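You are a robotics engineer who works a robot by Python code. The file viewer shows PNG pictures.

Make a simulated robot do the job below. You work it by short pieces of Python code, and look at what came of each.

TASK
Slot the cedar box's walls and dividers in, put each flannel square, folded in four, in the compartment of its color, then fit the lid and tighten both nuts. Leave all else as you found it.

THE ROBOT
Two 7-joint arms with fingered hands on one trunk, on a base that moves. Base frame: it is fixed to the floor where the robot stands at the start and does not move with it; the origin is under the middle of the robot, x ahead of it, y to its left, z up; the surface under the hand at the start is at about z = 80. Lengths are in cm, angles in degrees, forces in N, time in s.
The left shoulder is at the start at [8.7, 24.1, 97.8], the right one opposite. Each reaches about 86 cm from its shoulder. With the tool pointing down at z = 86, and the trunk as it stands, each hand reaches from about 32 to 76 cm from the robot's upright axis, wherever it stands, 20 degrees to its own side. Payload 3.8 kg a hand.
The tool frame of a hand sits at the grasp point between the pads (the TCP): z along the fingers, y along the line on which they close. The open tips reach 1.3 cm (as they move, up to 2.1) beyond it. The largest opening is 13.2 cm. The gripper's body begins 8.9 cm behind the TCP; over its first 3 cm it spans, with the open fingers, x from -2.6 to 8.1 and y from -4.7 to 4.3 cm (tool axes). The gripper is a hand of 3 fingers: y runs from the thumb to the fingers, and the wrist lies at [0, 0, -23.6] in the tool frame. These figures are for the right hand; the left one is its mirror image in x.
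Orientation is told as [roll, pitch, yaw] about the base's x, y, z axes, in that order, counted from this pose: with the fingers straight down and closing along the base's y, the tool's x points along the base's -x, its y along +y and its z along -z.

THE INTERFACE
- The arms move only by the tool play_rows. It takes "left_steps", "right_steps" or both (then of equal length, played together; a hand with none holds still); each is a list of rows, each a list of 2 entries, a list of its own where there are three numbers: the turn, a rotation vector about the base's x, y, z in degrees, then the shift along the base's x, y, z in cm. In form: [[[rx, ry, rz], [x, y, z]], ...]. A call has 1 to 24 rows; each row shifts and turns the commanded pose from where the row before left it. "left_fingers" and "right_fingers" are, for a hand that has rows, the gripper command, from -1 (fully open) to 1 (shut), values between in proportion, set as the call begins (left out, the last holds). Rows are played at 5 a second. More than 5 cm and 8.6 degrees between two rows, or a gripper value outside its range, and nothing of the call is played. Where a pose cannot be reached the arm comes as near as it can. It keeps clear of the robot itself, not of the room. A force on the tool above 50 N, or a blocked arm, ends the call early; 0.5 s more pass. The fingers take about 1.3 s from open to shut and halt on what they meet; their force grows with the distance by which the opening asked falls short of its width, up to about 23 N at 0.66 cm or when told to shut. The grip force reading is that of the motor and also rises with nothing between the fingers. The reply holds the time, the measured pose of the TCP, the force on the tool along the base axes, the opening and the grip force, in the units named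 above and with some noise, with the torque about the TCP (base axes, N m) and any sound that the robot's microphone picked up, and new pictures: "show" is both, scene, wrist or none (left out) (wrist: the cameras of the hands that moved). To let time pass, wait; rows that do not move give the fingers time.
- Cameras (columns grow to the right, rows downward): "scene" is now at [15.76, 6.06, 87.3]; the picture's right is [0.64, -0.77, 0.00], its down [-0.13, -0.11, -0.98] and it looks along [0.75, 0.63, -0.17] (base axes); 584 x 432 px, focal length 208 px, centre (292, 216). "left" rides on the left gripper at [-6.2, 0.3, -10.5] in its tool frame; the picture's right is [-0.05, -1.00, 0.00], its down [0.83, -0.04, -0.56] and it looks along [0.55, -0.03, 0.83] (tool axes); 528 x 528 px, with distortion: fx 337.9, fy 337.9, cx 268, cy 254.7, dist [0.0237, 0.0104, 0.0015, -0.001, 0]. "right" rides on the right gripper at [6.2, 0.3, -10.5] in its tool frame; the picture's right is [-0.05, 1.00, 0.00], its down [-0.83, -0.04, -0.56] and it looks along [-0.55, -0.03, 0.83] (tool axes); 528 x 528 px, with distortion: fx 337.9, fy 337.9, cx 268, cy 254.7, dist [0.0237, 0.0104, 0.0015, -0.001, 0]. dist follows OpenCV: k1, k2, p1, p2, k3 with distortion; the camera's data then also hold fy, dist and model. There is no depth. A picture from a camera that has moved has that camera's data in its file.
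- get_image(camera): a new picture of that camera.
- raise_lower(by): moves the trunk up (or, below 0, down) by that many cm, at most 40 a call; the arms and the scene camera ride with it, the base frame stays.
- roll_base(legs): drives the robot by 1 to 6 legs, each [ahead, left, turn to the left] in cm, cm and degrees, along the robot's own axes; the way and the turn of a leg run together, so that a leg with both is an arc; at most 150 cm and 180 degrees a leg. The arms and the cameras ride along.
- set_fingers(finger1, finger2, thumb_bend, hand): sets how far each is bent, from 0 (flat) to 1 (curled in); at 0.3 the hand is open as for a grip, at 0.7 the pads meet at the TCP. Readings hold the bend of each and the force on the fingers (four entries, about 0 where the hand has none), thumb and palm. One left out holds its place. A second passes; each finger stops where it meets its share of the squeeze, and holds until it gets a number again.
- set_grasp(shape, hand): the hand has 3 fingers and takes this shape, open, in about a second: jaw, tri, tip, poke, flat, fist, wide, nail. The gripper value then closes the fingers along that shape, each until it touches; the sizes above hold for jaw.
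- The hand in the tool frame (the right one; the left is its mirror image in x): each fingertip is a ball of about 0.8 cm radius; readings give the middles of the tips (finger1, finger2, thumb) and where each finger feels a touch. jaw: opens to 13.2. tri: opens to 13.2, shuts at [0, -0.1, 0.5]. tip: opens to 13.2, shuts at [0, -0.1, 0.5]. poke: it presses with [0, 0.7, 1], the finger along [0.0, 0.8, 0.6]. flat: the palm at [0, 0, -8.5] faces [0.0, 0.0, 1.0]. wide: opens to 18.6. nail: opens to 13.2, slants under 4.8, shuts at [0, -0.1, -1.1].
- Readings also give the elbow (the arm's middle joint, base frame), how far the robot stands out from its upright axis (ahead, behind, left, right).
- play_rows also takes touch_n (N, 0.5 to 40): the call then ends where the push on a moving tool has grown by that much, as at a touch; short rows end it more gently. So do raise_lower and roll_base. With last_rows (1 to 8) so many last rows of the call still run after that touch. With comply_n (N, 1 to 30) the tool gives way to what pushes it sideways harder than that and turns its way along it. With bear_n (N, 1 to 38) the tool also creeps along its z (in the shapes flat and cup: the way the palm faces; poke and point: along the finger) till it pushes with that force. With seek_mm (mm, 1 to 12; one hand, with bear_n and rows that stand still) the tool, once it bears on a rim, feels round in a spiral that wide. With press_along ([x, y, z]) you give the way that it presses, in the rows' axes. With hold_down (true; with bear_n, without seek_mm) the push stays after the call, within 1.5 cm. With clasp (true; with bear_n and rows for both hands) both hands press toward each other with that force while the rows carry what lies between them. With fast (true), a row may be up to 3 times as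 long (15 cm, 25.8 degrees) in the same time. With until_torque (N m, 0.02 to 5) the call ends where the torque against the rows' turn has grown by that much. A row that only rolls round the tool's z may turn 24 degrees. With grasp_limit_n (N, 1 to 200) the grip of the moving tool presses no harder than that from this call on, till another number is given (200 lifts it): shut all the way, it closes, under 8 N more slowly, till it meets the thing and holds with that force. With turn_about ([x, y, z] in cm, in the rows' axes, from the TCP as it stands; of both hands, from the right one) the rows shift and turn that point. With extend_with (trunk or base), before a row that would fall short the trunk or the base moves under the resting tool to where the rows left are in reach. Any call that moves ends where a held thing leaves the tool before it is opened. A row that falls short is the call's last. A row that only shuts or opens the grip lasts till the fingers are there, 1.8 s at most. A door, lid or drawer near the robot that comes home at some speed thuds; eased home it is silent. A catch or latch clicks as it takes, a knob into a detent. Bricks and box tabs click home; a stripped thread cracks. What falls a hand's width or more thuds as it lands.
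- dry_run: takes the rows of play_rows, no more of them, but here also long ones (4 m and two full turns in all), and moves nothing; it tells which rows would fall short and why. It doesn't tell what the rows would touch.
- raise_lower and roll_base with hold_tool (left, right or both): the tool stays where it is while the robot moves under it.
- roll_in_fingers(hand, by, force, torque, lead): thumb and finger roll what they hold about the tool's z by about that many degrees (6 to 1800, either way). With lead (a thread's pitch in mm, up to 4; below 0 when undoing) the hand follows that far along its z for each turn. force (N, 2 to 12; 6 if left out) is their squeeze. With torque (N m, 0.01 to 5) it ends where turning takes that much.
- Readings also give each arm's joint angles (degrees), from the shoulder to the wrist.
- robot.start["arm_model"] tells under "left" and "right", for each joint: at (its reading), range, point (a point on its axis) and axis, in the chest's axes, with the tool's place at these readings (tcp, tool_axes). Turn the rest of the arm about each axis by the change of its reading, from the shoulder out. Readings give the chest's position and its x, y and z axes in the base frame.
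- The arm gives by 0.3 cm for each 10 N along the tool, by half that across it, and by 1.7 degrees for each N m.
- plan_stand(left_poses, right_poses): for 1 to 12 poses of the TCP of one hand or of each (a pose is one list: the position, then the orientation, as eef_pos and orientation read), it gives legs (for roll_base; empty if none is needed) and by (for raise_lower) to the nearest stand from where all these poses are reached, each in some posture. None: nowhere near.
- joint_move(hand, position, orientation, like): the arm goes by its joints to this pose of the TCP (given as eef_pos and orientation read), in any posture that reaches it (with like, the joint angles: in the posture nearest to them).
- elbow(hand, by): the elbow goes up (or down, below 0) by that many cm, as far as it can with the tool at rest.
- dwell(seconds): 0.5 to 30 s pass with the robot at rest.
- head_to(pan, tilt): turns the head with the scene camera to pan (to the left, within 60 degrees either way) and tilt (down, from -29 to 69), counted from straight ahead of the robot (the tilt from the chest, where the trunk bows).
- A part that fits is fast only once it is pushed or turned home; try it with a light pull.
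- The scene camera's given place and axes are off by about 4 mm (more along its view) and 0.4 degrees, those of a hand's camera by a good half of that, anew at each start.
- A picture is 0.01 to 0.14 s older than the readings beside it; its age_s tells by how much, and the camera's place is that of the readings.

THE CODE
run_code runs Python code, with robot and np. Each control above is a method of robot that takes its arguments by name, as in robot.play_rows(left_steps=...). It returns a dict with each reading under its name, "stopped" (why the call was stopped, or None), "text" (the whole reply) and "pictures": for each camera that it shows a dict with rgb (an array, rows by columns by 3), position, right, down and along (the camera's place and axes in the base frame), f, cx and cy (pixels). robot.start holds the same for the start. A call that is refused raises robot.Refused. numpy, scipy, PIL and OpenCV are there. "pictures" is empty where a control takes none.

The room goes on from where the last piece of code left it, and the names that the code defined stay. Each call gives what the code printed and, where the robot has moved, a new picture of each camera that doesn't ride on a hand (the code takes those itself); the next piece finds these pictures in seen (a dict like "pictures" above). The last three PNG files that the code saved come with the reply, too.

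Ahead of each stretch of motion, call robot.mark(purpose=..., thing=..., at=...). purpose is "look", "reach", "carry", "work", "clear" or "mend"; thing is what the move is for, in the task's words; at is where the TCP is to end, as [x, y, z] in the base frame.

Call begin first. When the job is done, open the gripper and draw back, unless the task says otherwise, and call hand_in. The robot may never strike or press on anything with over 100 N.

Request:
begin()

```text
The code runs in /workdir/runs/start0.
time: 0.0
left_eef_pos: [33.29, 28.6, 114.27]
left_orientation: [0.1, -0.1, -0.1]
left_force: [-0.4, 0.4, 0.1]
left_torque: [0.02, -0.06, 0.0]
left_opening: 13.23
left_finger_force: 0.2
left_shape: jaw
left_bend: [0.3, 0.3, 0.3]
left_finger forces: [0.0, 0.0, 0.0, 0.0, 0.1, 0.0]
left_fingertips: [[-1.18, 7.39, 0.47], [1.2, 7.38, 0.51], [0.03, -7.52, 0.36]]
left_joint angles: [40.4, 141.0, 33.7, 92.1, -33.1, 115.2, -49.9]
left_elbow: [12.34, 44.03, 123.15]
right_eef_pos: [29.17, -8.32, 113.8]
right_orientation: [-0.1, -0.1, 0.0]
right_force: [-0.6, 0.4, -0.5]
right_torque: [-0.02, -0.02, 0.0]
right_opening: 13.18
right_finger_force: 0.1
right_shape: jaw
right_bend: [0.3, 0.3, 0.3]
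right_finger forces: [0.1, 0.1, 0.0, 0.0, 0.0, 0.0]
right_fingertips: [[1.24, 7.44, 0.5], [-1.21, 7.41, 0.57], [-0.1, -7.5, 0.36]]
right_joint angles: [163.2, 58.9, -60.4, 101.8, -37.2, 115.2, -171.6]
right_elbow: [31.17, -34.37, 122.46]
trunk travel left (down, up): [-29.0, 19.2]
robot x, y, heading: [-0.26, 0.21, -0.1]
stands out: [42.1, 29.1, 52.1, 41.4]
chest position: [5.6, -0.0, 99.13]
chest axes: [[0.8375, 0.0, -0.5465], [0.0, 1.0, 0.0], [0.5465, 0.0, 0.8375]]
head pan, tilt: [40.0, 10.1]
at 0 s; pictures: scene
```

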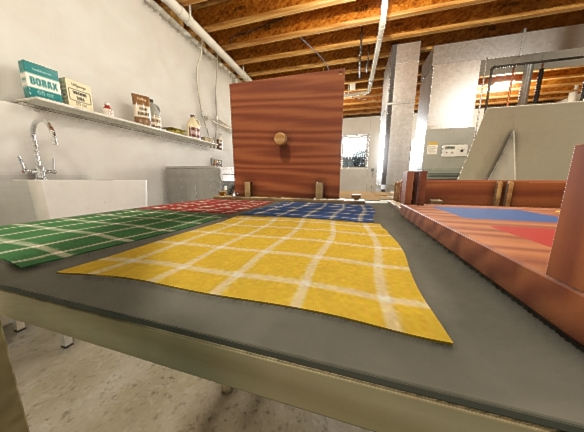

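```python
import numpy as np, cv2, json
from PIL import Image
print(robot.start.keys())
print(robot.start['arm_model'])
for c in ['left','right','scene']:
    r=robot.get_image(camera=c)
    p=r['pictures'][c]
    print(c,{k:v for k,v in p.items() if k!='rgb'})
    Image.fromarray(p['rgb']).resize((p['rgb'].shape[1]*2,p['rgb'].shape[0]*2),Image.LANCZOS).save(f'{c}.png')
print(r['text'])
```

```text
dict_keys(['stopped', 'text', 'time', 'left_eef_pos', 'left_orientation', 'left_force', 'left_torque', 'left_opening', 'left_finger_force', 'left_shape', 'left_bend', 'left_finger forces', 'left_fingertips', 'left_joint angles', 'left_elbow', 'right_eef_pos', 'right_orientation', 'right_force', 'right_torque', 'right_opening', 'right_finger_force', 'right_shape', 'right_bend', 'right_finger forces', 'right_fingertips', 'right_joint angles', 'right_elbow', 'trunk travel left (down, up)', 'robot x, y, heading', 'stands out', 'chest position', 'chest axes', 'head pan, tilt', 'pictures', 'arm_model'])
{'left': {'at': [40.38, 140.99, 33.74, 92.12, -33.12, 115.16, -49.92], 'range': [[-66.0, 170.0], [-23.0, 147.0], [-147.0, 147.0], [2.0, 144.0], [-164.0, 164.0], [-115.0, 115.0], [-172.0, 172.0]], 'point': [[2.0, 17.39, 0.0], [3.32, 24.15, 0.46], [-0.16, 30.61, 6.76], [-7.31, 44.05, 23.68], [-5.03, 40.42, 32.68], [2.0, 28.62, 47.55], [5.01, 28.62, 42.94]], 'axis': [[0.0, -0.9553, -0.2955], [0.7617, -0.1915, 0.619], [0.3605, -0.6686, -0.6504], [0.8708, 0.4912, -0.0223], [-0.3476, 0.5827, -0.7346], [0.5392, 0.7652, 0.3518], [-0.5466, 0.0001, 0.8374]], 'slides': [False, False, False, False, False, False, False], 'tcp': [14.92, 28.62, 27.76], 'tool_axes': [[-0.8374, -0.0001, -0.5466], [0.0, 1.0, -0.0001], [0.5466, -0.0001, -0.8374]]}, 'right': {'at': [163.22, 58.93, -60.41, 101.83, -37.19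, 115.16, -171.59], 'range': [[-66.0, 170.0], [-23.0, 147.0], [-147.0, 147.0], [2.0, 144.0], [-164.0, 164.0], [-115.0, 115.0], [-172.0, 172.0]], 'point': [[2.0, -17.39, 0.0], [2.59, -23.11, 3.81], [4.67, -27.22, 12.32], [8.63, -34.37, 33.56], [5.8, -26.57, 39.1], [-1.14, -8.45, 44.84], [1.86, -8.45, 40.23]], 'axis': [[0.0, -0.9553, 0.2955], [0.9574, -0.0853, -0.2759], [0.2155, -0.425, 0.8792], [-0.9275, -0.3708, 0.0481], [-0.3432, 0.8954, 0.2838], [-0.8285, -0.1463, -0.5406], [0.5464, 0.0, -0.8375]], 'slides': [False, False, False, False, False, False, False], 'tcp': [11.77, -8.45, 25.05], 'tool_axes': [[-0.8375, 0.0, -0.5464], [0.0, 1.0, 0.0], [0.5464, 0.0, -0.8375]]}}
left {'position': array([ 39.7 ,  28.73, 124.8 ]), 'right': array([ 0.0524, -0.9986,  0.0016]), 'down': array([-0.8308, -0.0427,  0.555 ]), 'along': array([-0.5541, -0.0304, -0.8319]), 'f': 337.9, 'cx': 268.0, 'cy': 254.7, 'fy': 337.9, 'dist': array([ 0.0237,  0.0104,  0.0015, -0.001 ,  0.    ]), 'model': 'radial', 'age_s': 0.124}
right {'position': array([ 23.11,  -8.05, 124.24]), 'right': array([ 5.300e-02,  9.986e-01, -2.000e-04]), 'down': array([ 0.8303, -0.044 ,  0.5555]), 'along': array([ 0.5547, -0.0296, -0.8315]), 'f': 337.9, 'cx': 268.0, 'cy': 254.7, 'fy': 337.9, 'dist': array([ 0.0237,  0.0104,  0.0015, -0.001 ,  0.    ]), 'model': 'radial', 'age_s': 0.11}
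scene {'position': array([15.76,  6.06, 87.3 ]), 'right': array([ 0.6433, -0.7656,  0.    ]), 'down': array([-0.134 , -0.1126, -0.9846]), 'along': array([ 0.7538,  0.6334, -0.175 ]), 'f': 208.4, 'cx': 292.0, 'cy': 216.0, 'age_s': 0.103}
taken
at 0 s; pictures: left.png, right.png, scene.png
```

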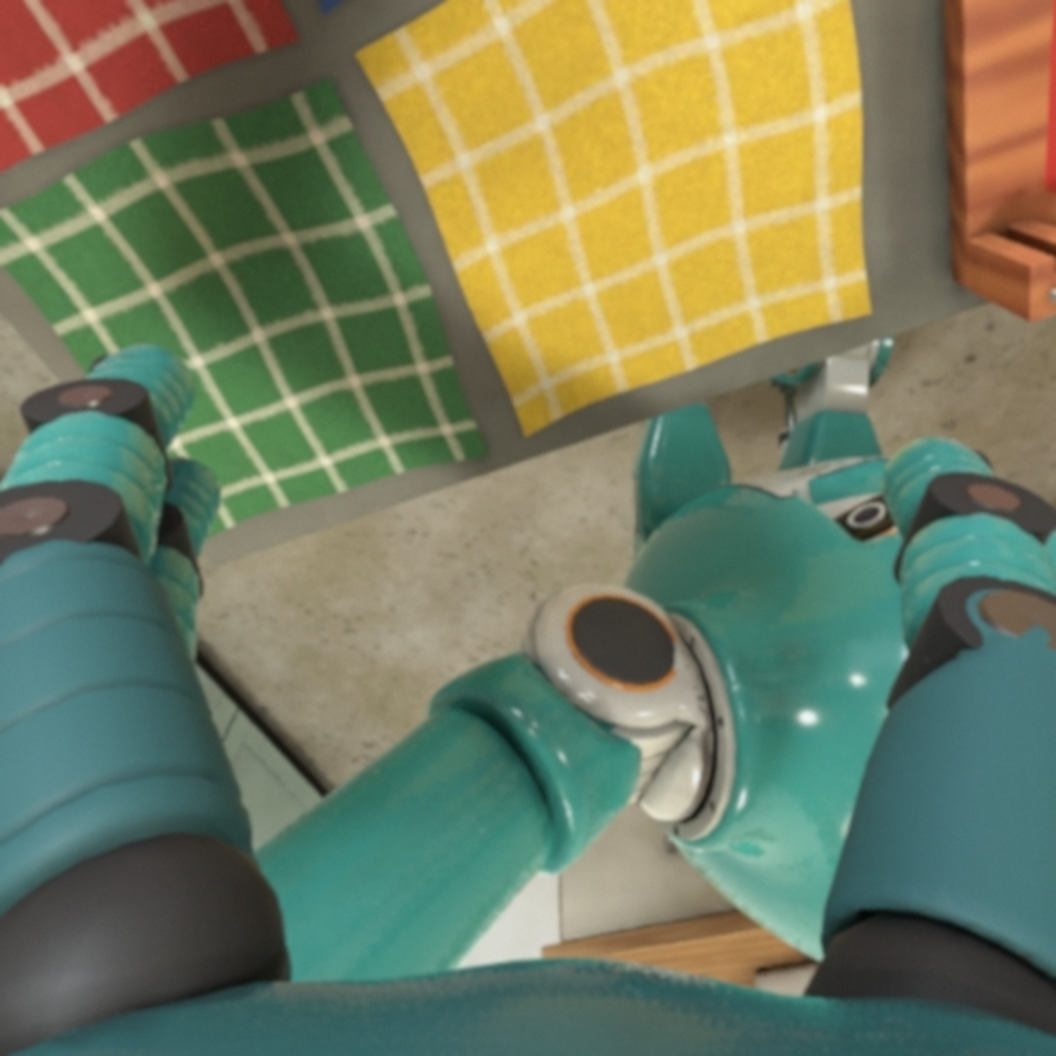

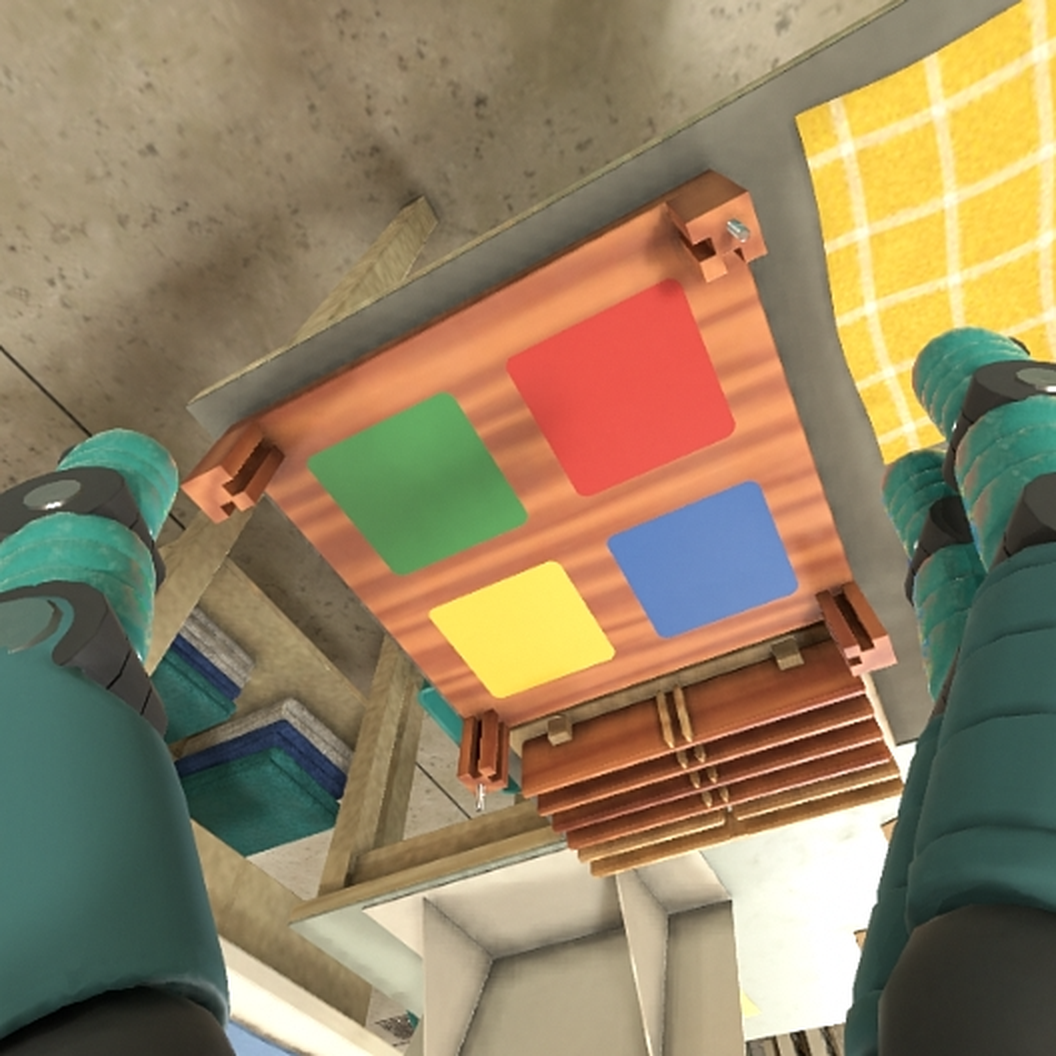

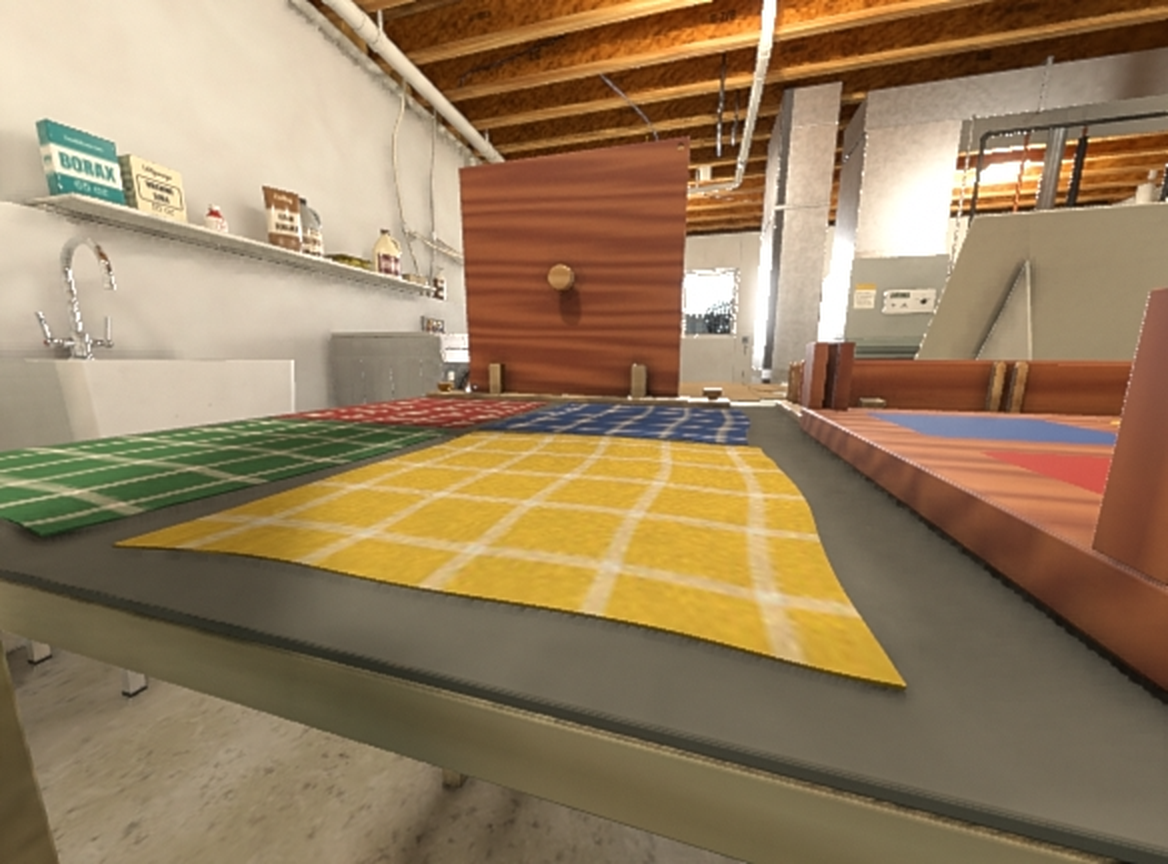

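```python
from scipy.spatial.transform import Rotation as Rot
import os
def ray(p,u,v):
    K=np.array([[p['f'],0,p['cx']],[0,p.get('fy',p['f']),p['cy']],[0,0,1.]])
    d=p.get('dist',None)
    if d is None: x,y=(u-p['cx'])/p['f'],(v-p['cy'])/p['f']
    else:
        x,y=cv2.undistortPoints(np.array([[[u,v]]],float),K,np.array(d,float))[0,0]
    r=x*np.array(p['right'])+y*np.array(p['down'])+np.array(p['along'])
    return r/np.linalg.norm(r)
def onz(p,u,v,z):
    r=ray(p,u,v); o=np.array(p['position']); return o+r*(z-o[2])/r[2]
def proj(p,P):
    P=np.asarray(P,float); sh=P.shape[:-1]; Q=P.reshape(-1,3)-np.array(p['position'])
    X=Q@np.array(p['right']);Y=Q@np.array(p['down']);Z=Q@np.array(p['along'])
    Zs=np.where(Z>1e-3,Z,1e-3);x=X/Zs;y=Y/Zs
    d=p.get('dist',None)
    if d is not None:
        k1,k2,p1,p2,k3=d; r2=np.minimum(x*x+y*y,10); f=1+k1*r2+k2*r2*r2
        x,y=x*f+2*p1*x*y+p2*(r2+2*x*x), y*f+p1*(r2+2*y*y)+2*p2*x*y
    uv=np.stack([x*p['f']+p['cx'],y*p.get('fy',p['f'])+p['cy']],-1)
    uv[Z<=1e-3]=-1e4
    return uv.reshape(sh+(2,))
def tri(obs):
    A=np.zeros((3,3));b=np.zeros(3)
    for p,u,v in obs:
        r=ray(p,u,v);M=np.eye(3)-np.outer(r,r);A+=M;b+=M@np.array(p['position'])
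    P=np.linalg.solve(A,b)
    return P,[np.round(proj(p,P)-[u,v],1) for p,u,v in obs]
def ortho(p,z,xr,yr,s=10,grid=5,R=None,O=None):
    # up = +x, left = +y
    xs=np.arange(xr[1],xr[0],-1/s); ys=np.arange(yr[1],yr[0],-1/s)
    X,Y=np.meshgrid(xs,ys,indexing='ij')
    P=np.stack([X,Y,np.full_like(X,z)],-1)
    if R is not None: P=P@R.T+O
    uv=proj(p,P).astype(np.float32)
    im=cv2.remap(np.ascontiguousarray(p['rgb']),uv[...,0],uv[...,1],cv2.INTER_CUBIC,borderValue=(0,0,0))
    if grid:
        ov=im.copy()
        for x in np.arange(np.ceil(xr[0]/grid)*grid,xr[1],grid):
            r=int(round((xr[1]-x)*s)); cv2.line(ov,(0,r),(im.shape[1],r),(255,255,255),1); cv2.putText(im,f'{x:g}',(2,r-2),0,0.45,(0,255,255),1);cv2.putText(ov,f'{x:g}',(2,r-2),0,0.45,(0,255,255),1)
        for y in np.arange(np.ceil(yr[0]/grid)*grid,yr[1],grid):
            c=int(round((yr[1]-y)*s)); cv2.line(ov,(c,0),(c,im.shape[0]),(255,255,255),1); cv2.putText(im,f'{y:g}',(c+2,12),0,0.45,(0,255,255),1);cv2.putText(ov,f'{y:g}',(c+2,12),0,0.45,(0,255,255),1)
        im=cv2.addWeighted(im,0.7,ov,0.3,0)
    return im
def save(im,name,k=1):
    if k!=1: im=cv2.resize(im,None,fx=k,fy=k,interpolation=cv2.INTER_CUBIC)
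    Image.fromarray(im).save(name)
def crop(p,u0,v0,u1,v1,k=6,step=10):
    im=p['rgb'] if isinstance(p,dict) else p
    c=cv2.resize(np.ascontiguousarray(im[v0:v1,u0:u1]),None,fx=k,fy=k,interpolation=cv2.INTER_CUBIC)
    if step:
        for u in range((u0//step+1)*step,u1,step):
            x=int((u-u0+.5)*k); cv2.line(c,(x,0),(x,8),(0,255,255),1); cv2.putText(c,str(u),(x-12,20),0,0.38,(0,255,255),1)
        for v in range((v0//step+1)*step,v1,step):
            y=int((v-v0+.5)*k); cv2.line(c,(0,y),(8,y),(0,255,255),1); cv2.putText(c,str(v),(10,y+4),0,0.38,(0,255,255),1)
    return c
def shot(c,n=1):
    ps=[robot.get_image(camera=c)['pictures'][c] for _ in range(n)]
    p=dict(ps[-1])
    if n>1:
        p['rgb']=np.mean([q['rgb'].astype(float) for q in ps],0).round().astype(np.uint8)
        for k in ['position','right','down','along']: p[k]=np.mean([q[k] for q in ps],0)
    return p
L0=shot('left',3);R0=shot('right',3);S0=shot('scene',3)
save(ortho(L0,80,(0,70),(-20,80),10),'a.png')
save(ortho(R0,81.5,(0,100),(-50,50),10),'b.png')
save(crop(R0,220,280,480,460,5),'c.png')
```

```text
at 0 s; pictures: a.png, b.png, c.png
```

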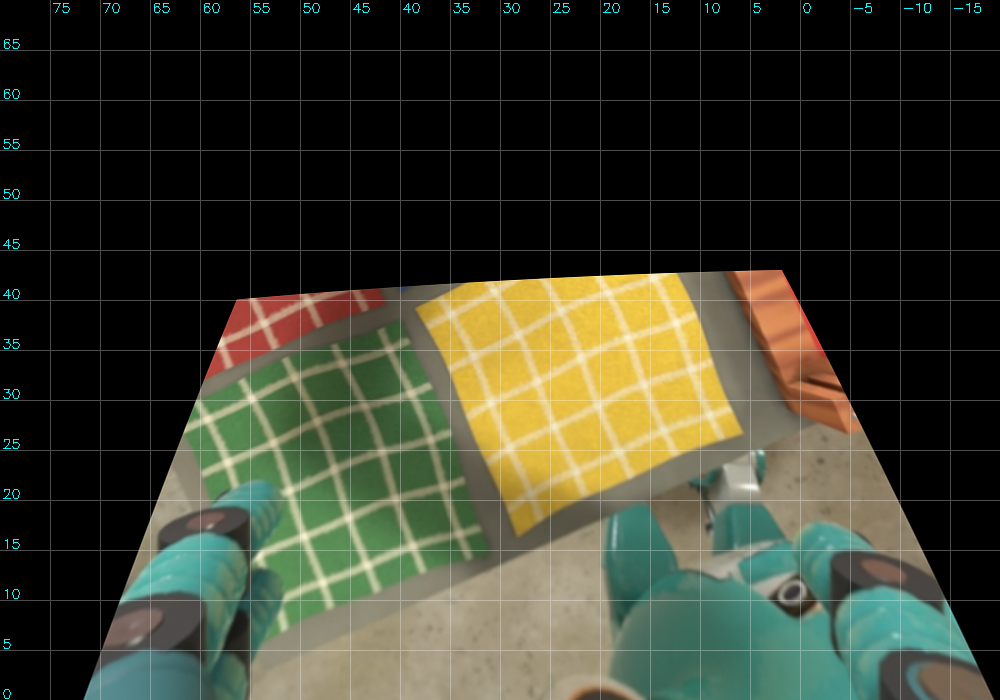

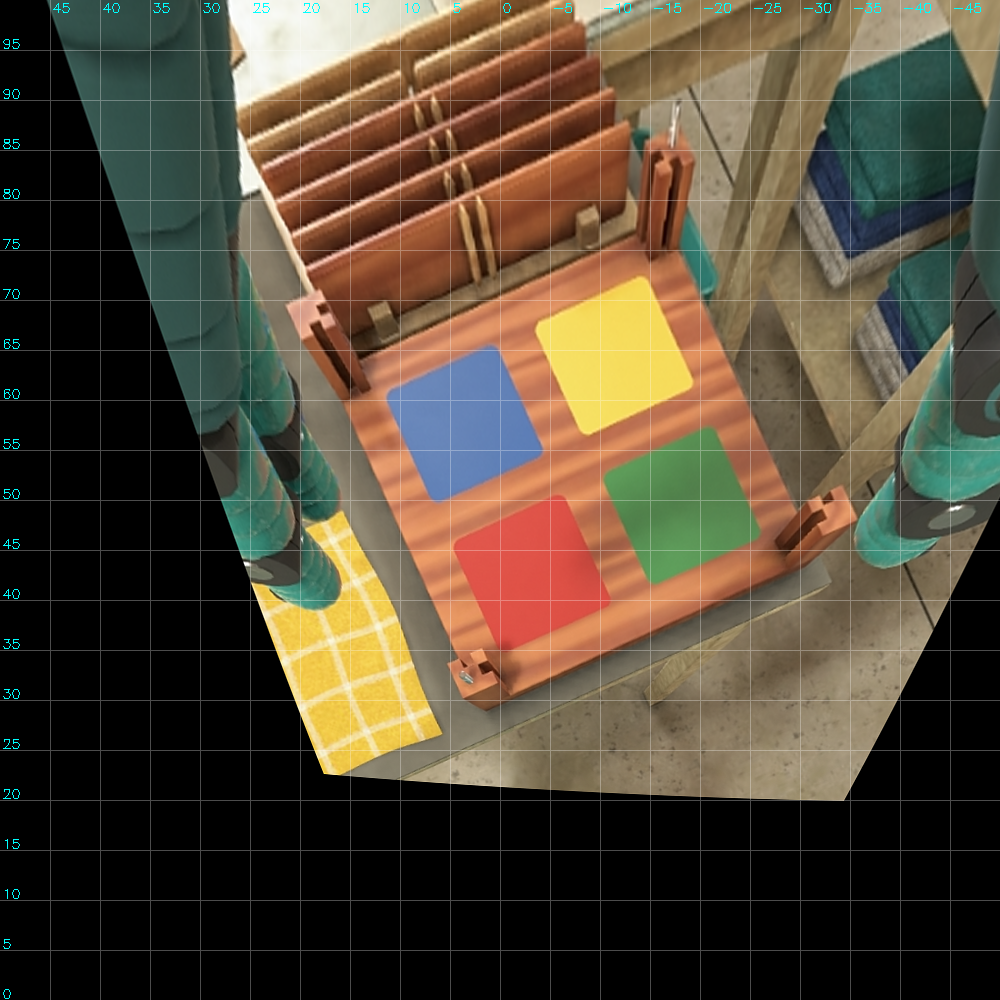

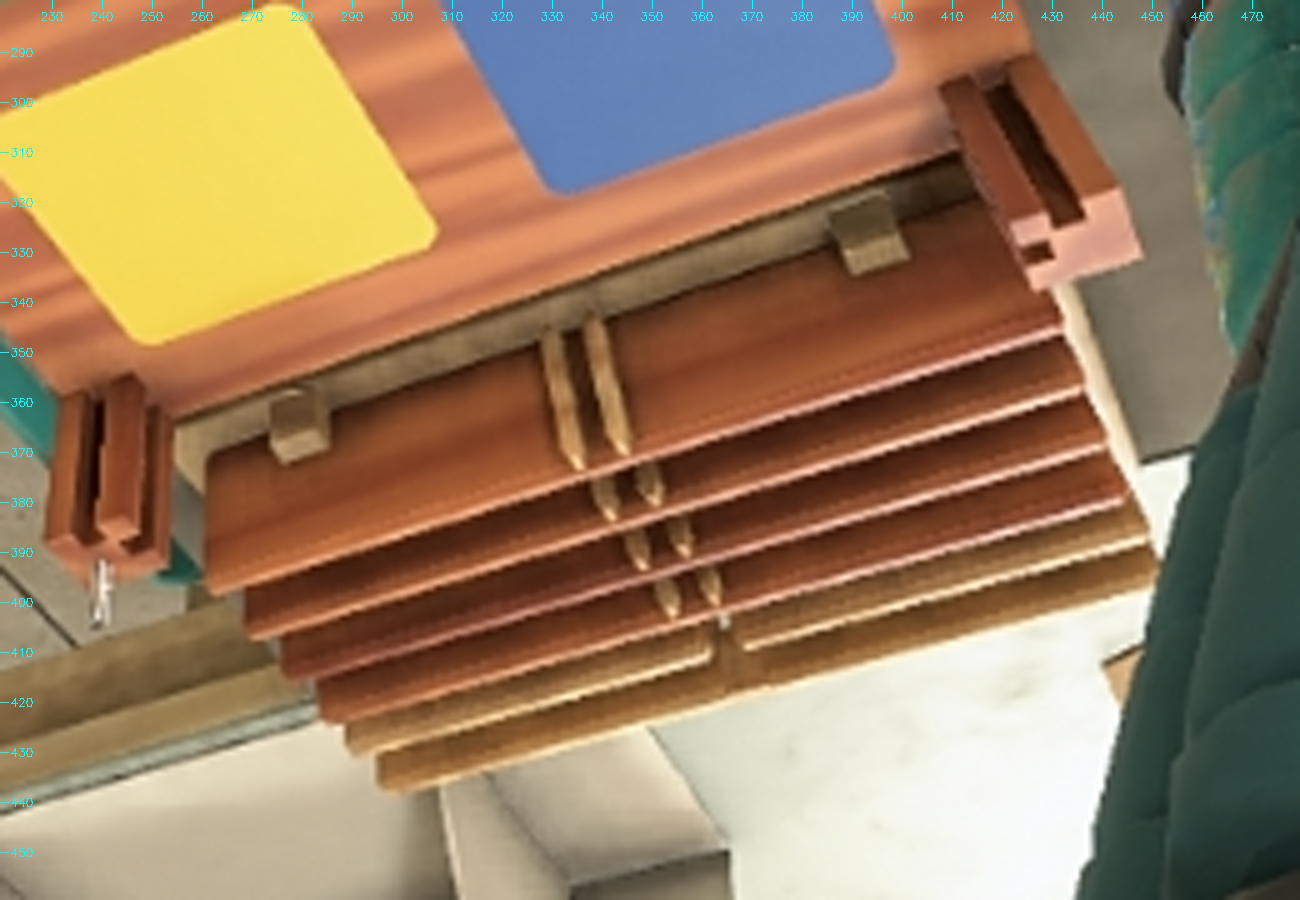

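```python
robot.mark(purpose="look",thing="cedar box, boards, flannel squares and lid",at=[33.3,28.6,132])
r=robot.raise_lower(by=18)
print(r['text'])
r=robot.head_to(pan=24,tilt=25)
S1=shot('scene',3);L1=shot('left',3);R1=shot('right',3)
print({k:v for k,v in S1.items() if k!='rgb'})
save(S1['rgb'],'a.png',2);save(L1['rgb'],'b.png',2);save(R1['rgb'],'c.png',2)
```

```text
time: 2.8
left_eef_pos: [33.68, 28.51, 131.98]
left_orientation: [0.2, 0.4, -0.1]
left_force: [0.2, 0.3, -0.2]
left_torque: [0.0, 0.04, 0.01]
left_opening: 13.23
left_finger_force: 0.0
left_shape: jaw
left_bend: [0.3, 0.3, 0.3]
left_finger forces: [0.1, 0.1, 0.1, 0.0, 0.0, 0.1]
left_fingertips: [[-1.18, 7.39, 0.47], [1.2, 7.38, 0.51], [0.03, -7.52, 0.36]]
left_joint angles: [0.1, 147.0, 39.6, 82.2, -33.8, 108.6, -61.4]
left_elbow: [8.57, 40.31, 144.16]
right_eef_pos: [16.67, -8.51, 139.57]
right_orientation: [0.3, -21.1, -0.1]
right_force: [-0.8, 0.3, 0.8]
right_torque: [0.01, 0.02, -0.02]
right_opening: 13.18
right_finger_force: 0.1
right_shape: jaw
right_bend: [0.3, 0.3, 0.3]
right_finger forces: [0.0, 0.0, 0.0, 0.0, 0.0, 0.0]
right_fingertips: [[1.24, 7.44, 0.5], [-1.21, 7.41, 0.57], [-0.1, -7.5, 0.36]]
right_joint angles: [161.4, 59.0, -60.5, 101.4, -37.7, 115.0, -172.4]
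right_elbow: [14.85, -34.36, 148.42]
trunk travel left (down, up): [-47.0, 1.2]
robot x, y, heading: [-0.24, 0.21, -0.1]
stands out: [42.4, 28.0, 48.2, 41.5]
chest position: [-0.41, 0.04, 117.27]
chest axes: [[0.9829, 0.0, -0.184], [0.0, 1.0, 0.0], [0.184, 0.0, 0.9829]]
head pan, tilt: [40.0, 10.1]
the right hand was carried 12.6 cm aside
{'position': array([ 19.3 ,   3.81, 105.86]), 'right': array([ 0.4081, -0.913 ,  0.    ]), 'down': array([-0.3845, -0.1719, -0.907 ]), 'along': array([ 0.828 ,  0.3701, -0.4212]), 'f': 208.4, 'cx': 292.0, 'cy': 216.0, 'age_s': 0.096}
at 4 s; pictures: scene, a.png, b.png, c.png
```

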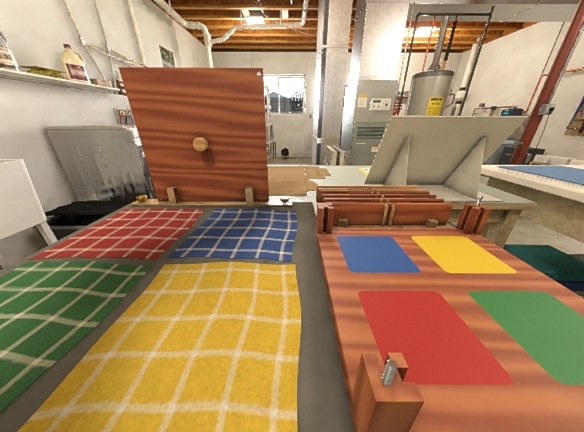

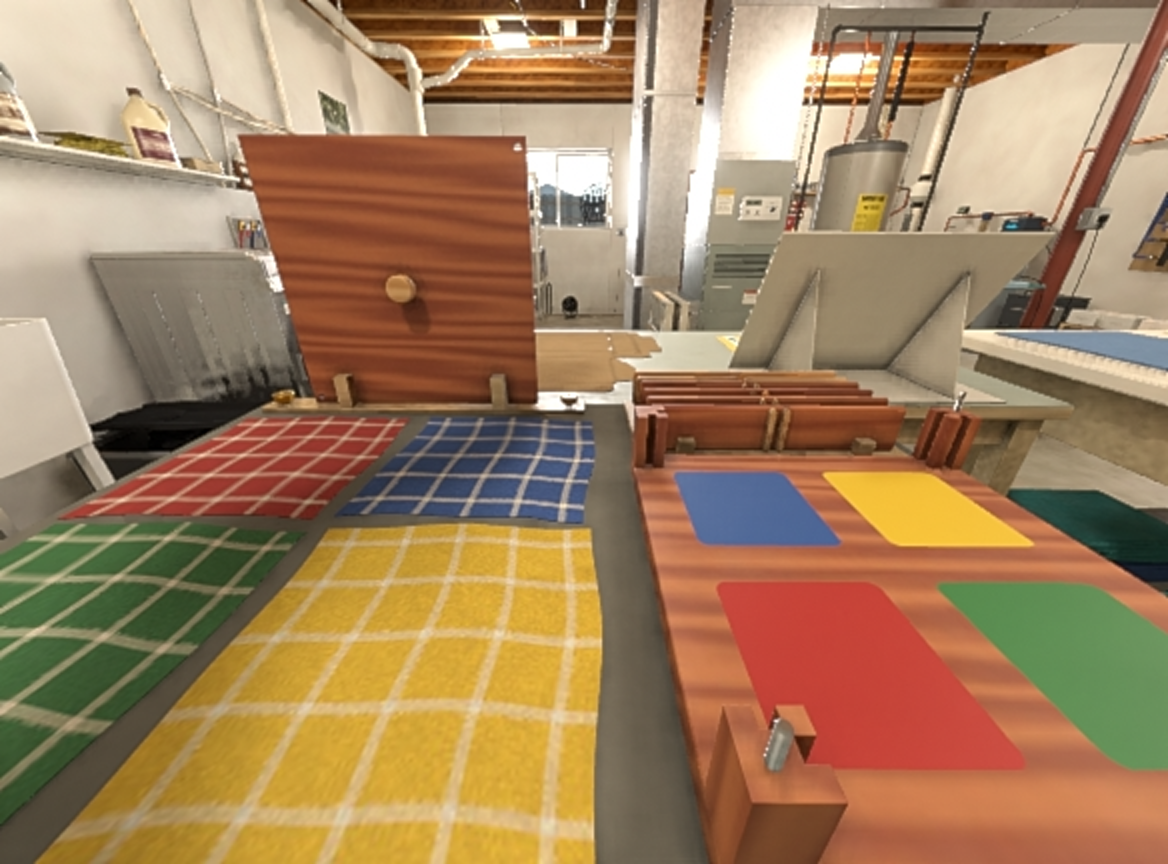

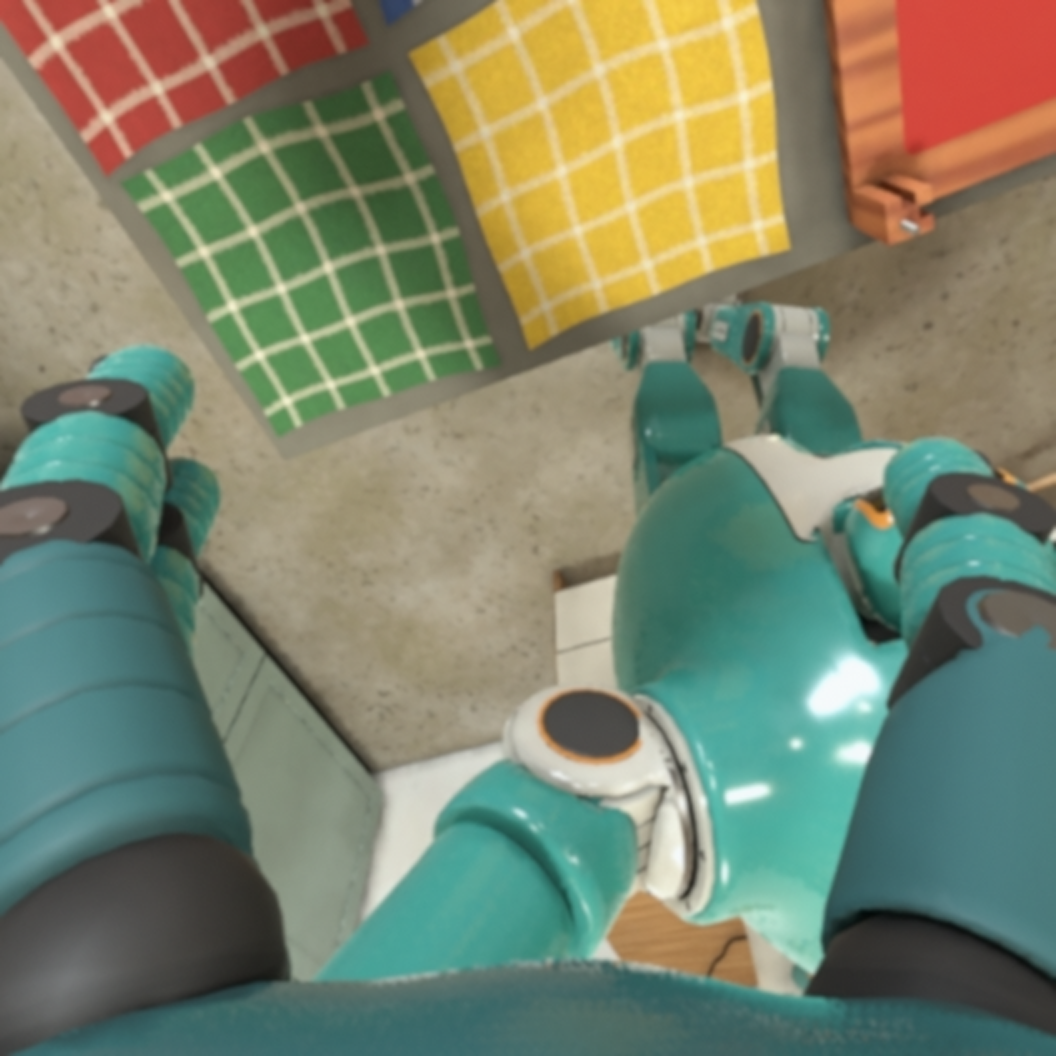

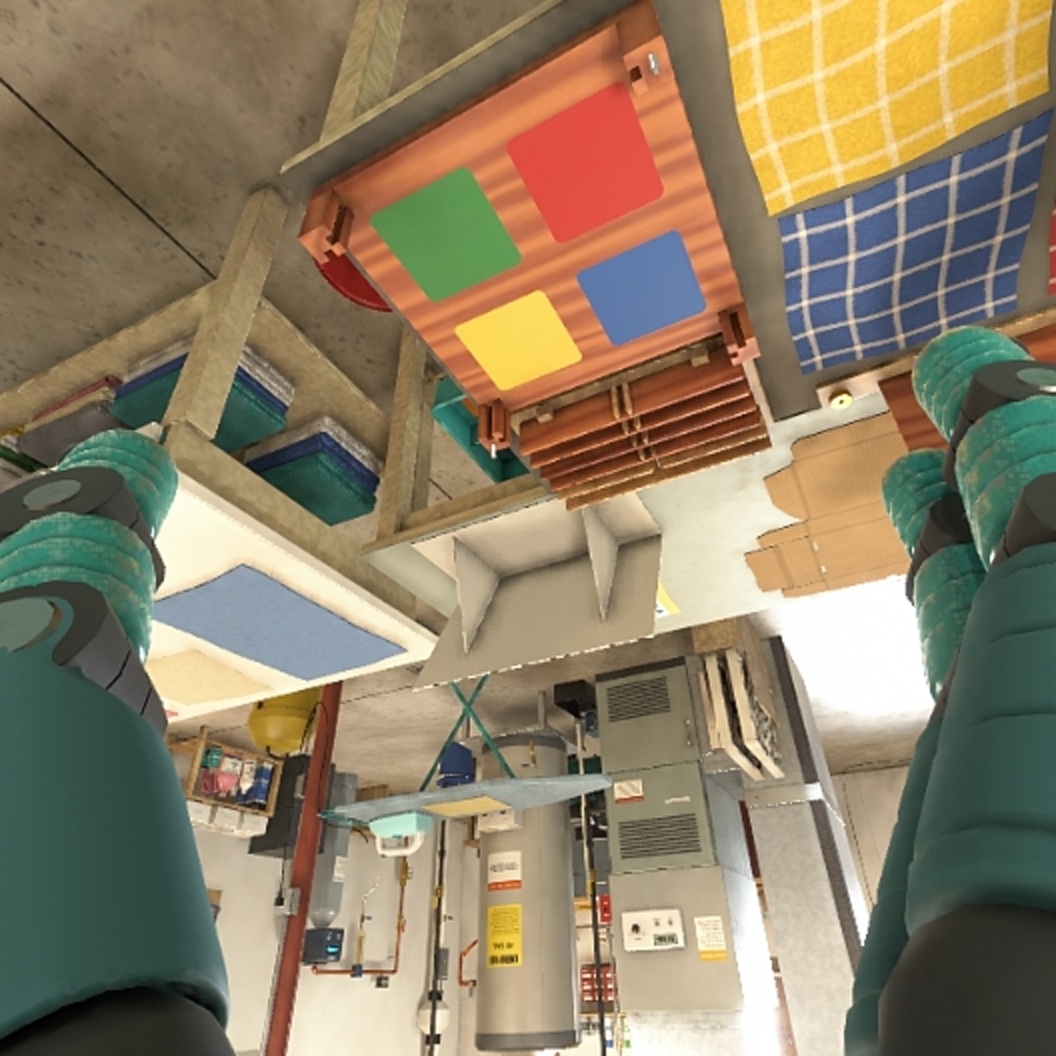

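```python
save(crop(S1,300,170,500,260,7),'a.png')
save(crop(S1,110,50,310,230,6),'b.png')
save(crop(R1,220,140,440,270,6),'c.png')
```

```text
at 4 s; pictures: a.png, b.png, c.png
```

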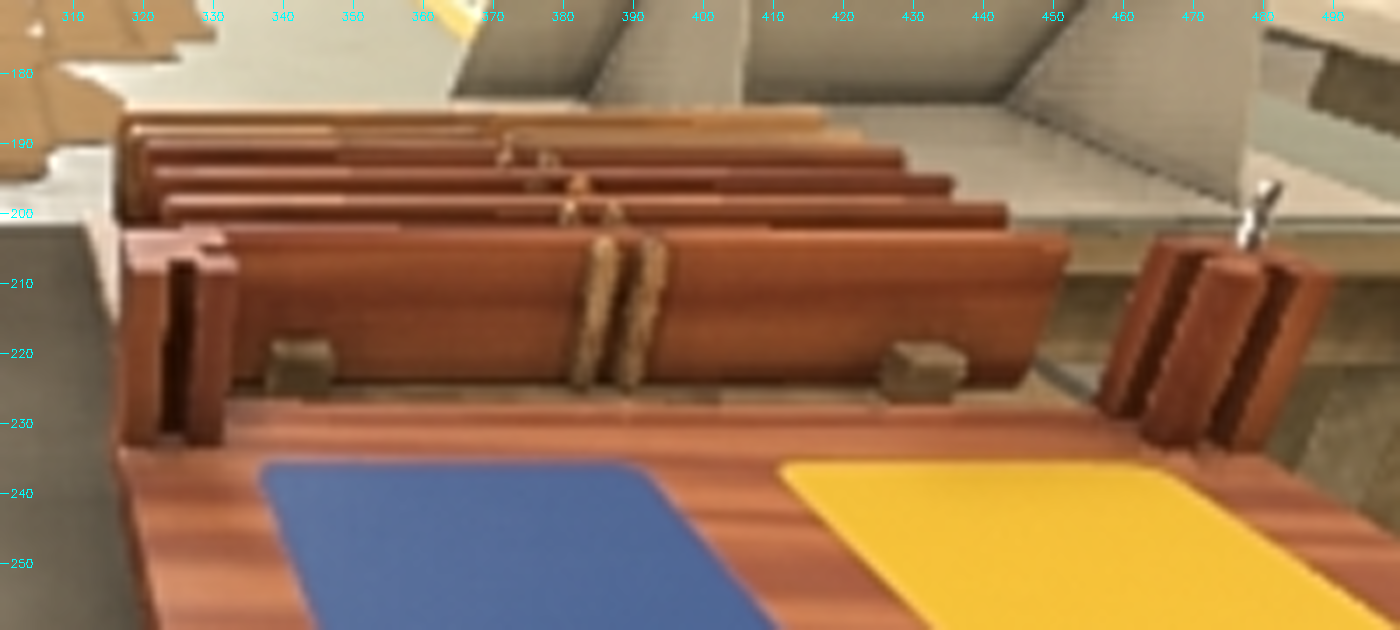

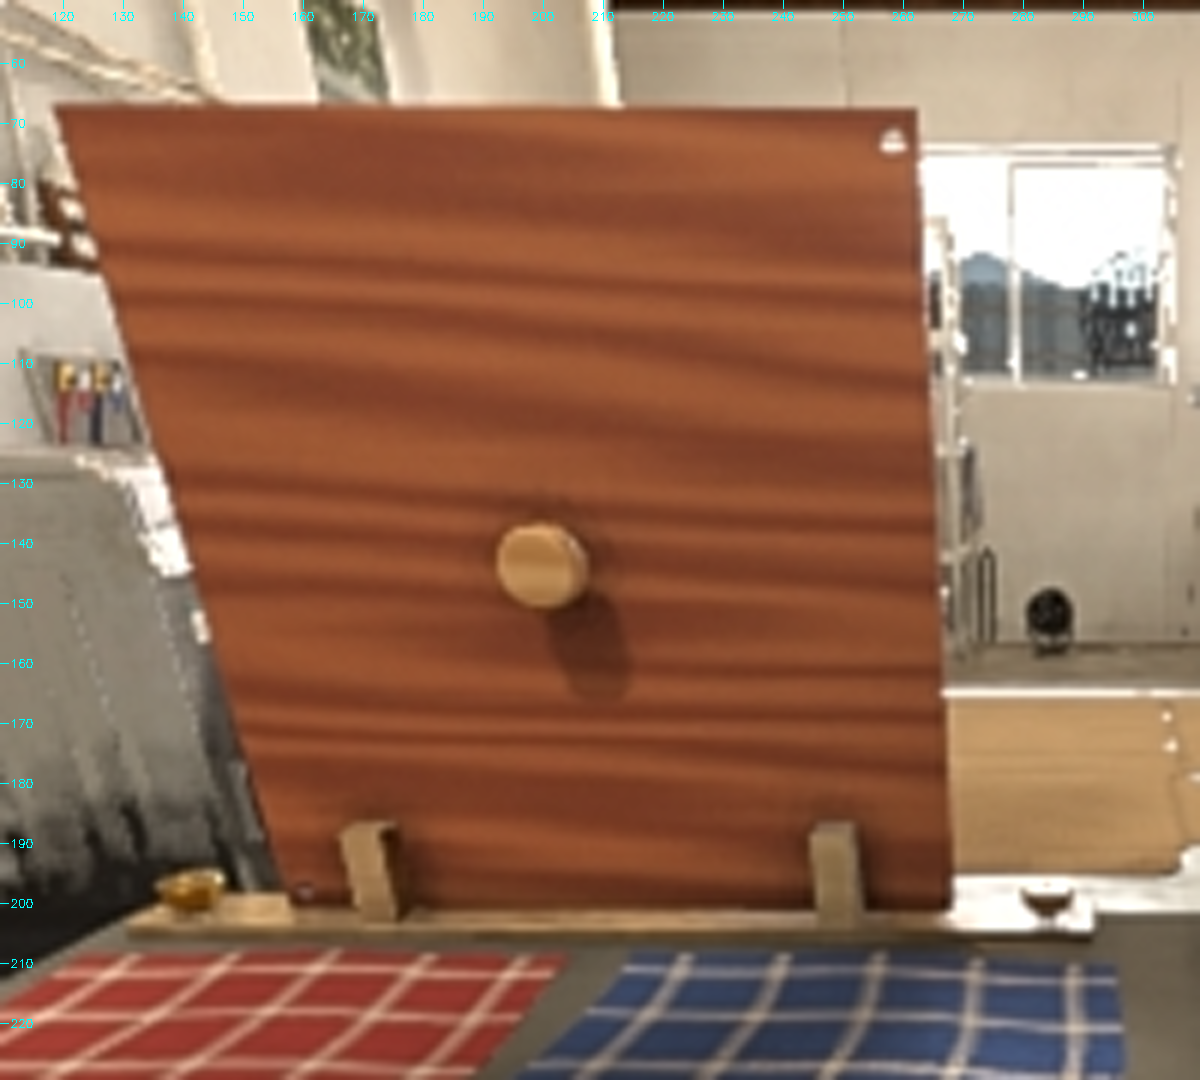

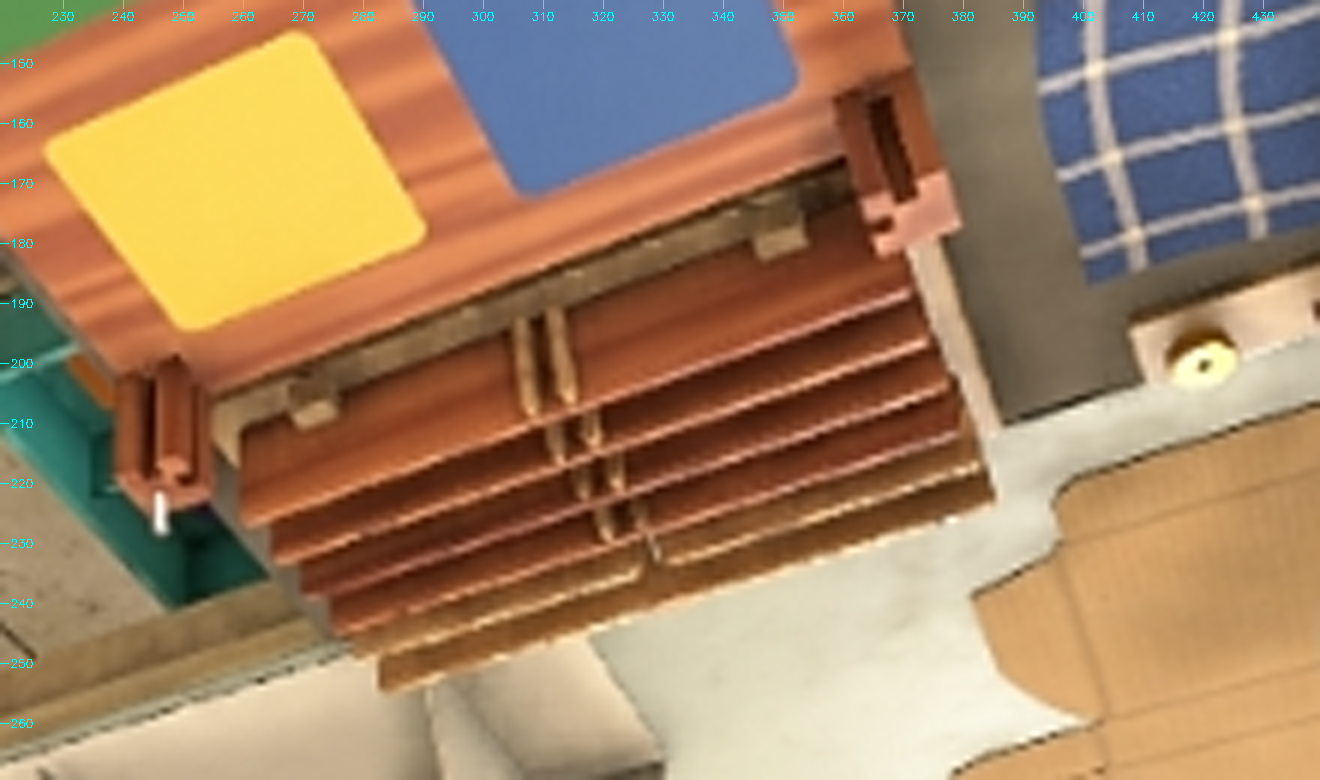

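```python
def patch_quad(p,seed,tol=45):
    im=p['rgb'].astype(np.float32); u,v=seed
    lab=cv2.cvtColor(p['rgb'],cv2.COLOR_RGB2LAB).astype(np.float32)
    k=4
    big=cv2.resize(lab,None,fx=k,fy=k,interpolation=cv2.INTER_LINEAR)
    c=lab[v-2:v+3,u-2:u+3].reshape(-1,3).mean(0)
    d=np.linalg.norm((big-c)*[0.15,1,1],axis=2)
    m=(d<tol).astype(np.uint8)
    n,l=cv2.connectedComponents(m); m=(l==l[v*k,u*k]).astype(np.uint8)
    cs,_=cv2.findContours(m,cv2.RETR_EXTERNAL,cv2.CHAIN_APPROX_NONE); c=max(cs,key=len)
    pts=(c[:,0,:]+.5)/k-.5
    return pts
def onz_many(p,pts,z):
    return np.array([onz(p,u,v,z) for u,v in pts])
seeds={'R0':(R0,{'blue':(352,280),'yellow':(262,314),'green':(208,242),'red':(310,192)}),
'R1':(R1,{'blue':(322,143),'yellow':(260,170),'green':(222,117),'red':(292,80)}),
'S1':(S1,{'blue':(375,254),'yellow':(460,254),'red':(430,335)})}
for z in [81,81.5,82]:
  for n,(p,ss) in seeds.items():
    out=[]
    for col,s in ss.items():
        pts=patch_quad(p,s,{'blue':28,'yellow':18,'green':25,'red':13}[col])
        P=onz_many(p,pts[::3],z)[:,:2].astype(np.float32)
        (cx,cy),(w,h),a=cv2.minAreaRect(P)
        out.append(f'{col} ({cx:.2f},{cy:.2f}) {w:.2f}x{h:.2f} a{a%90:.1f}')
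    print(z,n,out)
print('wall1 top right',tri([(S1,452,203),(R0,261.5,398),(R1,260.5,227)]))
print('wall2 top right',tri([(S1,443.3,198.3),(R0,269,407.5),(R1,266,233.5)]))
print('wall3 top right',tri([(S1,435.5,194.5),(R0,276.5,416),(R1,270.5,239.5)]))
print('wall4 top right',tri([(S1,428.7,190.7),(R0,283.5,424),(R1,275,245)]))
print('div2 top right',tri([(S1,417,185.5),(R0,296,438),(R1,283.5,254.5)]))
print('stud far top',tri([(S1,481,196),(R0,239.8,404.5),(R1,246.3,228)]))
print('post FL top outer',tri([(S1,317.3,202.3),(R0,448,331),(R1,379.5,177)]))
print('nut right',tri([(S1,284,197.5),(R1,420,200.3)]))
```

```text
81 R0 ['blue (58.07,3.75) 12.45x12.48 a24.4', 'yellow (64.96,-11.40) 12.42x12.47 a24.3', 'green (49.81,-18.23) 12.51x12.53 a24.3', 'red (42.94,-3.07) 12.46x12.46 a24.4']
81 R1 ['blue (57.75,3.24) 12.23x12.25 a24.4', 'yellow (64.53,-11.70) 12.24x12.28 a24.2', 'green (49.60,-18.41) 12.19x12.21 a24.2', 'red (42.85,-3.48) 12.32x12.34 a24.4']
81 S1 ['blue (59.13,3.22) 13.10x13.04 a24.1', 'yellow (66.07,-12.59) 12.87x12.92 a24.1', 'red (43.25,-3.90) 13.07x13.09 a24.1']
81.5 R0 ['blue (57.67,3.61) 12.31x12.33 a24.4', 'yellow (64.48,-11.36) 12.28x12.32 a24.3', 'green (49.50,-18.12) 12.37x12.39 a24.3', 'red (42.71,-3.12) 12.31x12.32 a24.4']
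81.5 R1 ['blue (57.36,3.15) 12.14x12.16 a24.4', 'yellow (64.09,-11.68) 12.15x12.18 a24.2', 'green (49.28,-18.33) 12.09x12.12 a24.2', 'red (42.58,-3.51) 12.23x12.25 a24.4']
81.5 S1 ['blue (58.33,3.24) 12.84x12.78 a24.1', 'yellow (65.13,-12.26) 12.61x12.66 a24.1', 'red (42.77,-3.74) 12.80x12.83 a24.1']
82 R0 ['blue (57.27,3.47) 12.17x12.19 a24.4', 'yellow (64.00,-11.32) 12.14x12.18 a24.3', 'green (49.19,-18.00) 12.22x12.24 a24.3', 'red (42.48,-3.18) 12.17x12.17 a24.4']
82 R1 ['blue (56.98,3.07) 12.04x12.06 a24.4', 'yellow (63.66,-11.65) 12.06x12.09 a24.2', 'green (48.96,-18.25) 12.00x12.03 a24.2', 'red (42.31,-3.55) 12.14x12.16 a24.4']
82 S1 ['blue (57.53,3.25) 12.57x12.52 a24.1', 'yellow (64.19,-11.93) 12.35x12.40 a24.1', 'red (42.28,-3.59) 12.54x12.56 a24.1']
wall1 top right (array([ 78.62907703, -12.37733104,  87.37888933]), [array([-0.4, -0.4]), array([-1.1, -0.7]), array([0.4, 0.1])])
wall2 top right (array([ 81.5855058 , -11.08125854,  87.40374556]), [array([-0.3, -0.3]), array([-0.6, -0.7]), array([0.1, 0.1])])
wall3 top right (array([84.64448353, -9.85070543, 87.27150329]), [array([-0.1, -0.2]), array([-0.9, -0.6]), array([0.4, 0.1])])
wall4 top right (array([87.31363525, -8.58579156, 87.35779166]), [array([ 0.1, -0. ]), array([-0.8, -0.5]), array([0.6, 0.1])])
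div2 top right (array([92.84168532, -6.14473959, 87.10416434]), [array([ 0.2, -0.1]), array([-0.6, -0.7]), array([0.5, 0.2])])
stud far top (array([ 74.44702097, -15.74863319,  91.05672453]), [array([-0.6, -0.6]), array([-1.8, -1.5]), array([0.7, 0.4])])
post FL top outer (array([60.99560167, 16.06896667, 89.16643282]), [array([1. , 0.1]), array([-0.3, -1. ]), array([1.1, 0.4])])
nut right (array([75.52589074, 31.39188188, 83.24032657]), [array([1. , 0.1]), array([ 1.3, -0.3])])
at 4 s; pictures: none, as the robot has not moved
```

```python
TH=24.3
def Rz(a): return Rot.from_euler('z',a,degrees=True).as_matrix()
RT=Rz(TH)
def T2B(u,v,z): return RT@np.array([u,v,z],float)
def B2T(P): return RT.T@np.array(P,float)
def pose(u,v,z,yaw,roll=0,pitch=0): return [list(np.round(T2B(u,v,z),2)),[roll,pitch,(yaw+TH+180)%360-180]]
def flat(p): return [float(x) for x in p[0]]+[float(x) for x in p[1]]
def ps(left=None,right=None):
    kw={}
    if left: kw['left_poses']=[flat(p) for p in left]
    if right: kw['right_poses']=[flat(p) for p in right]
    try:
        r=robot.plan_stand(**kw); return r['text']
    except robot.Refused as e: return 'REF '+str(e)
for name,P in {'w1':[pose(66.5,-28.3,86,90),pose(61.6,-28.3,86,90)],
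 'walls':[pose(66.5,-28.3,86,90),pose(76,-28.3,86,90),pose(29.4,-28.3,86,-90),pose(45.5,-12,86,0),pose(45.5,-44,86,180)],
 'div':[pose(82,-28.3,86,90),pose(82,-28.3,96,90),pose(45.5,-28.3,86,0)],
 'all':[pose(82,-28.3,86,90),pose(82,-28.3,96,90),pose(29.4,-28.3,86,-90),pose(45.5,-12,86,0),pose(45.5,-44,86,180)]}.items():
    print(name,'R',ps(right=P)); print(name,'L',ps(left=P))
save(ortho(R1,80,(10,110),(-70,30),10,R=RT,O=np.zeros(3)),'a.png')
save(ortho(S1,80,(20,100),(-20,60),12,R=RT,O=np.zeros(3)),'b.png')
save(ortho(R1,0,(-20,200),(-200,40),4,grid=20,R=RT,O=np.zeros(3)),'c.png')
```

```text
w1 R legs: [[7.5, 0.0, 0.0], [0.0, 0.0, 30.0]]
by: -10.0
w1 L legs: [[15.0, -7.5, 0.0], [0.0, 0.0, -15.0]]
by: -10.0
walls R legs: [[0.0, 7.5, 0.0], [0.0, 0.0, 60.0]]
by: -20.0
walls L legs: [[15.0, 0.0, 0.0], [0.0, 0.0, -30.0]]
by: 0.0
div R legs: [[7.5, 15.0, 0.0], [0.0, 0.0, 60.0]]
by: -10.0
div L legs: [[7.5, 0.0, 0.0], [0.0, 0.0, -60.0]]
by: -10.0
all R legs: None
by: None
all L legs: [[52.5, -67.5, 0.0], [0.0, 0.0, -15.0]]
by: 0.0
at 4 s; pictures: scene, a.png, b.png, c.png
```

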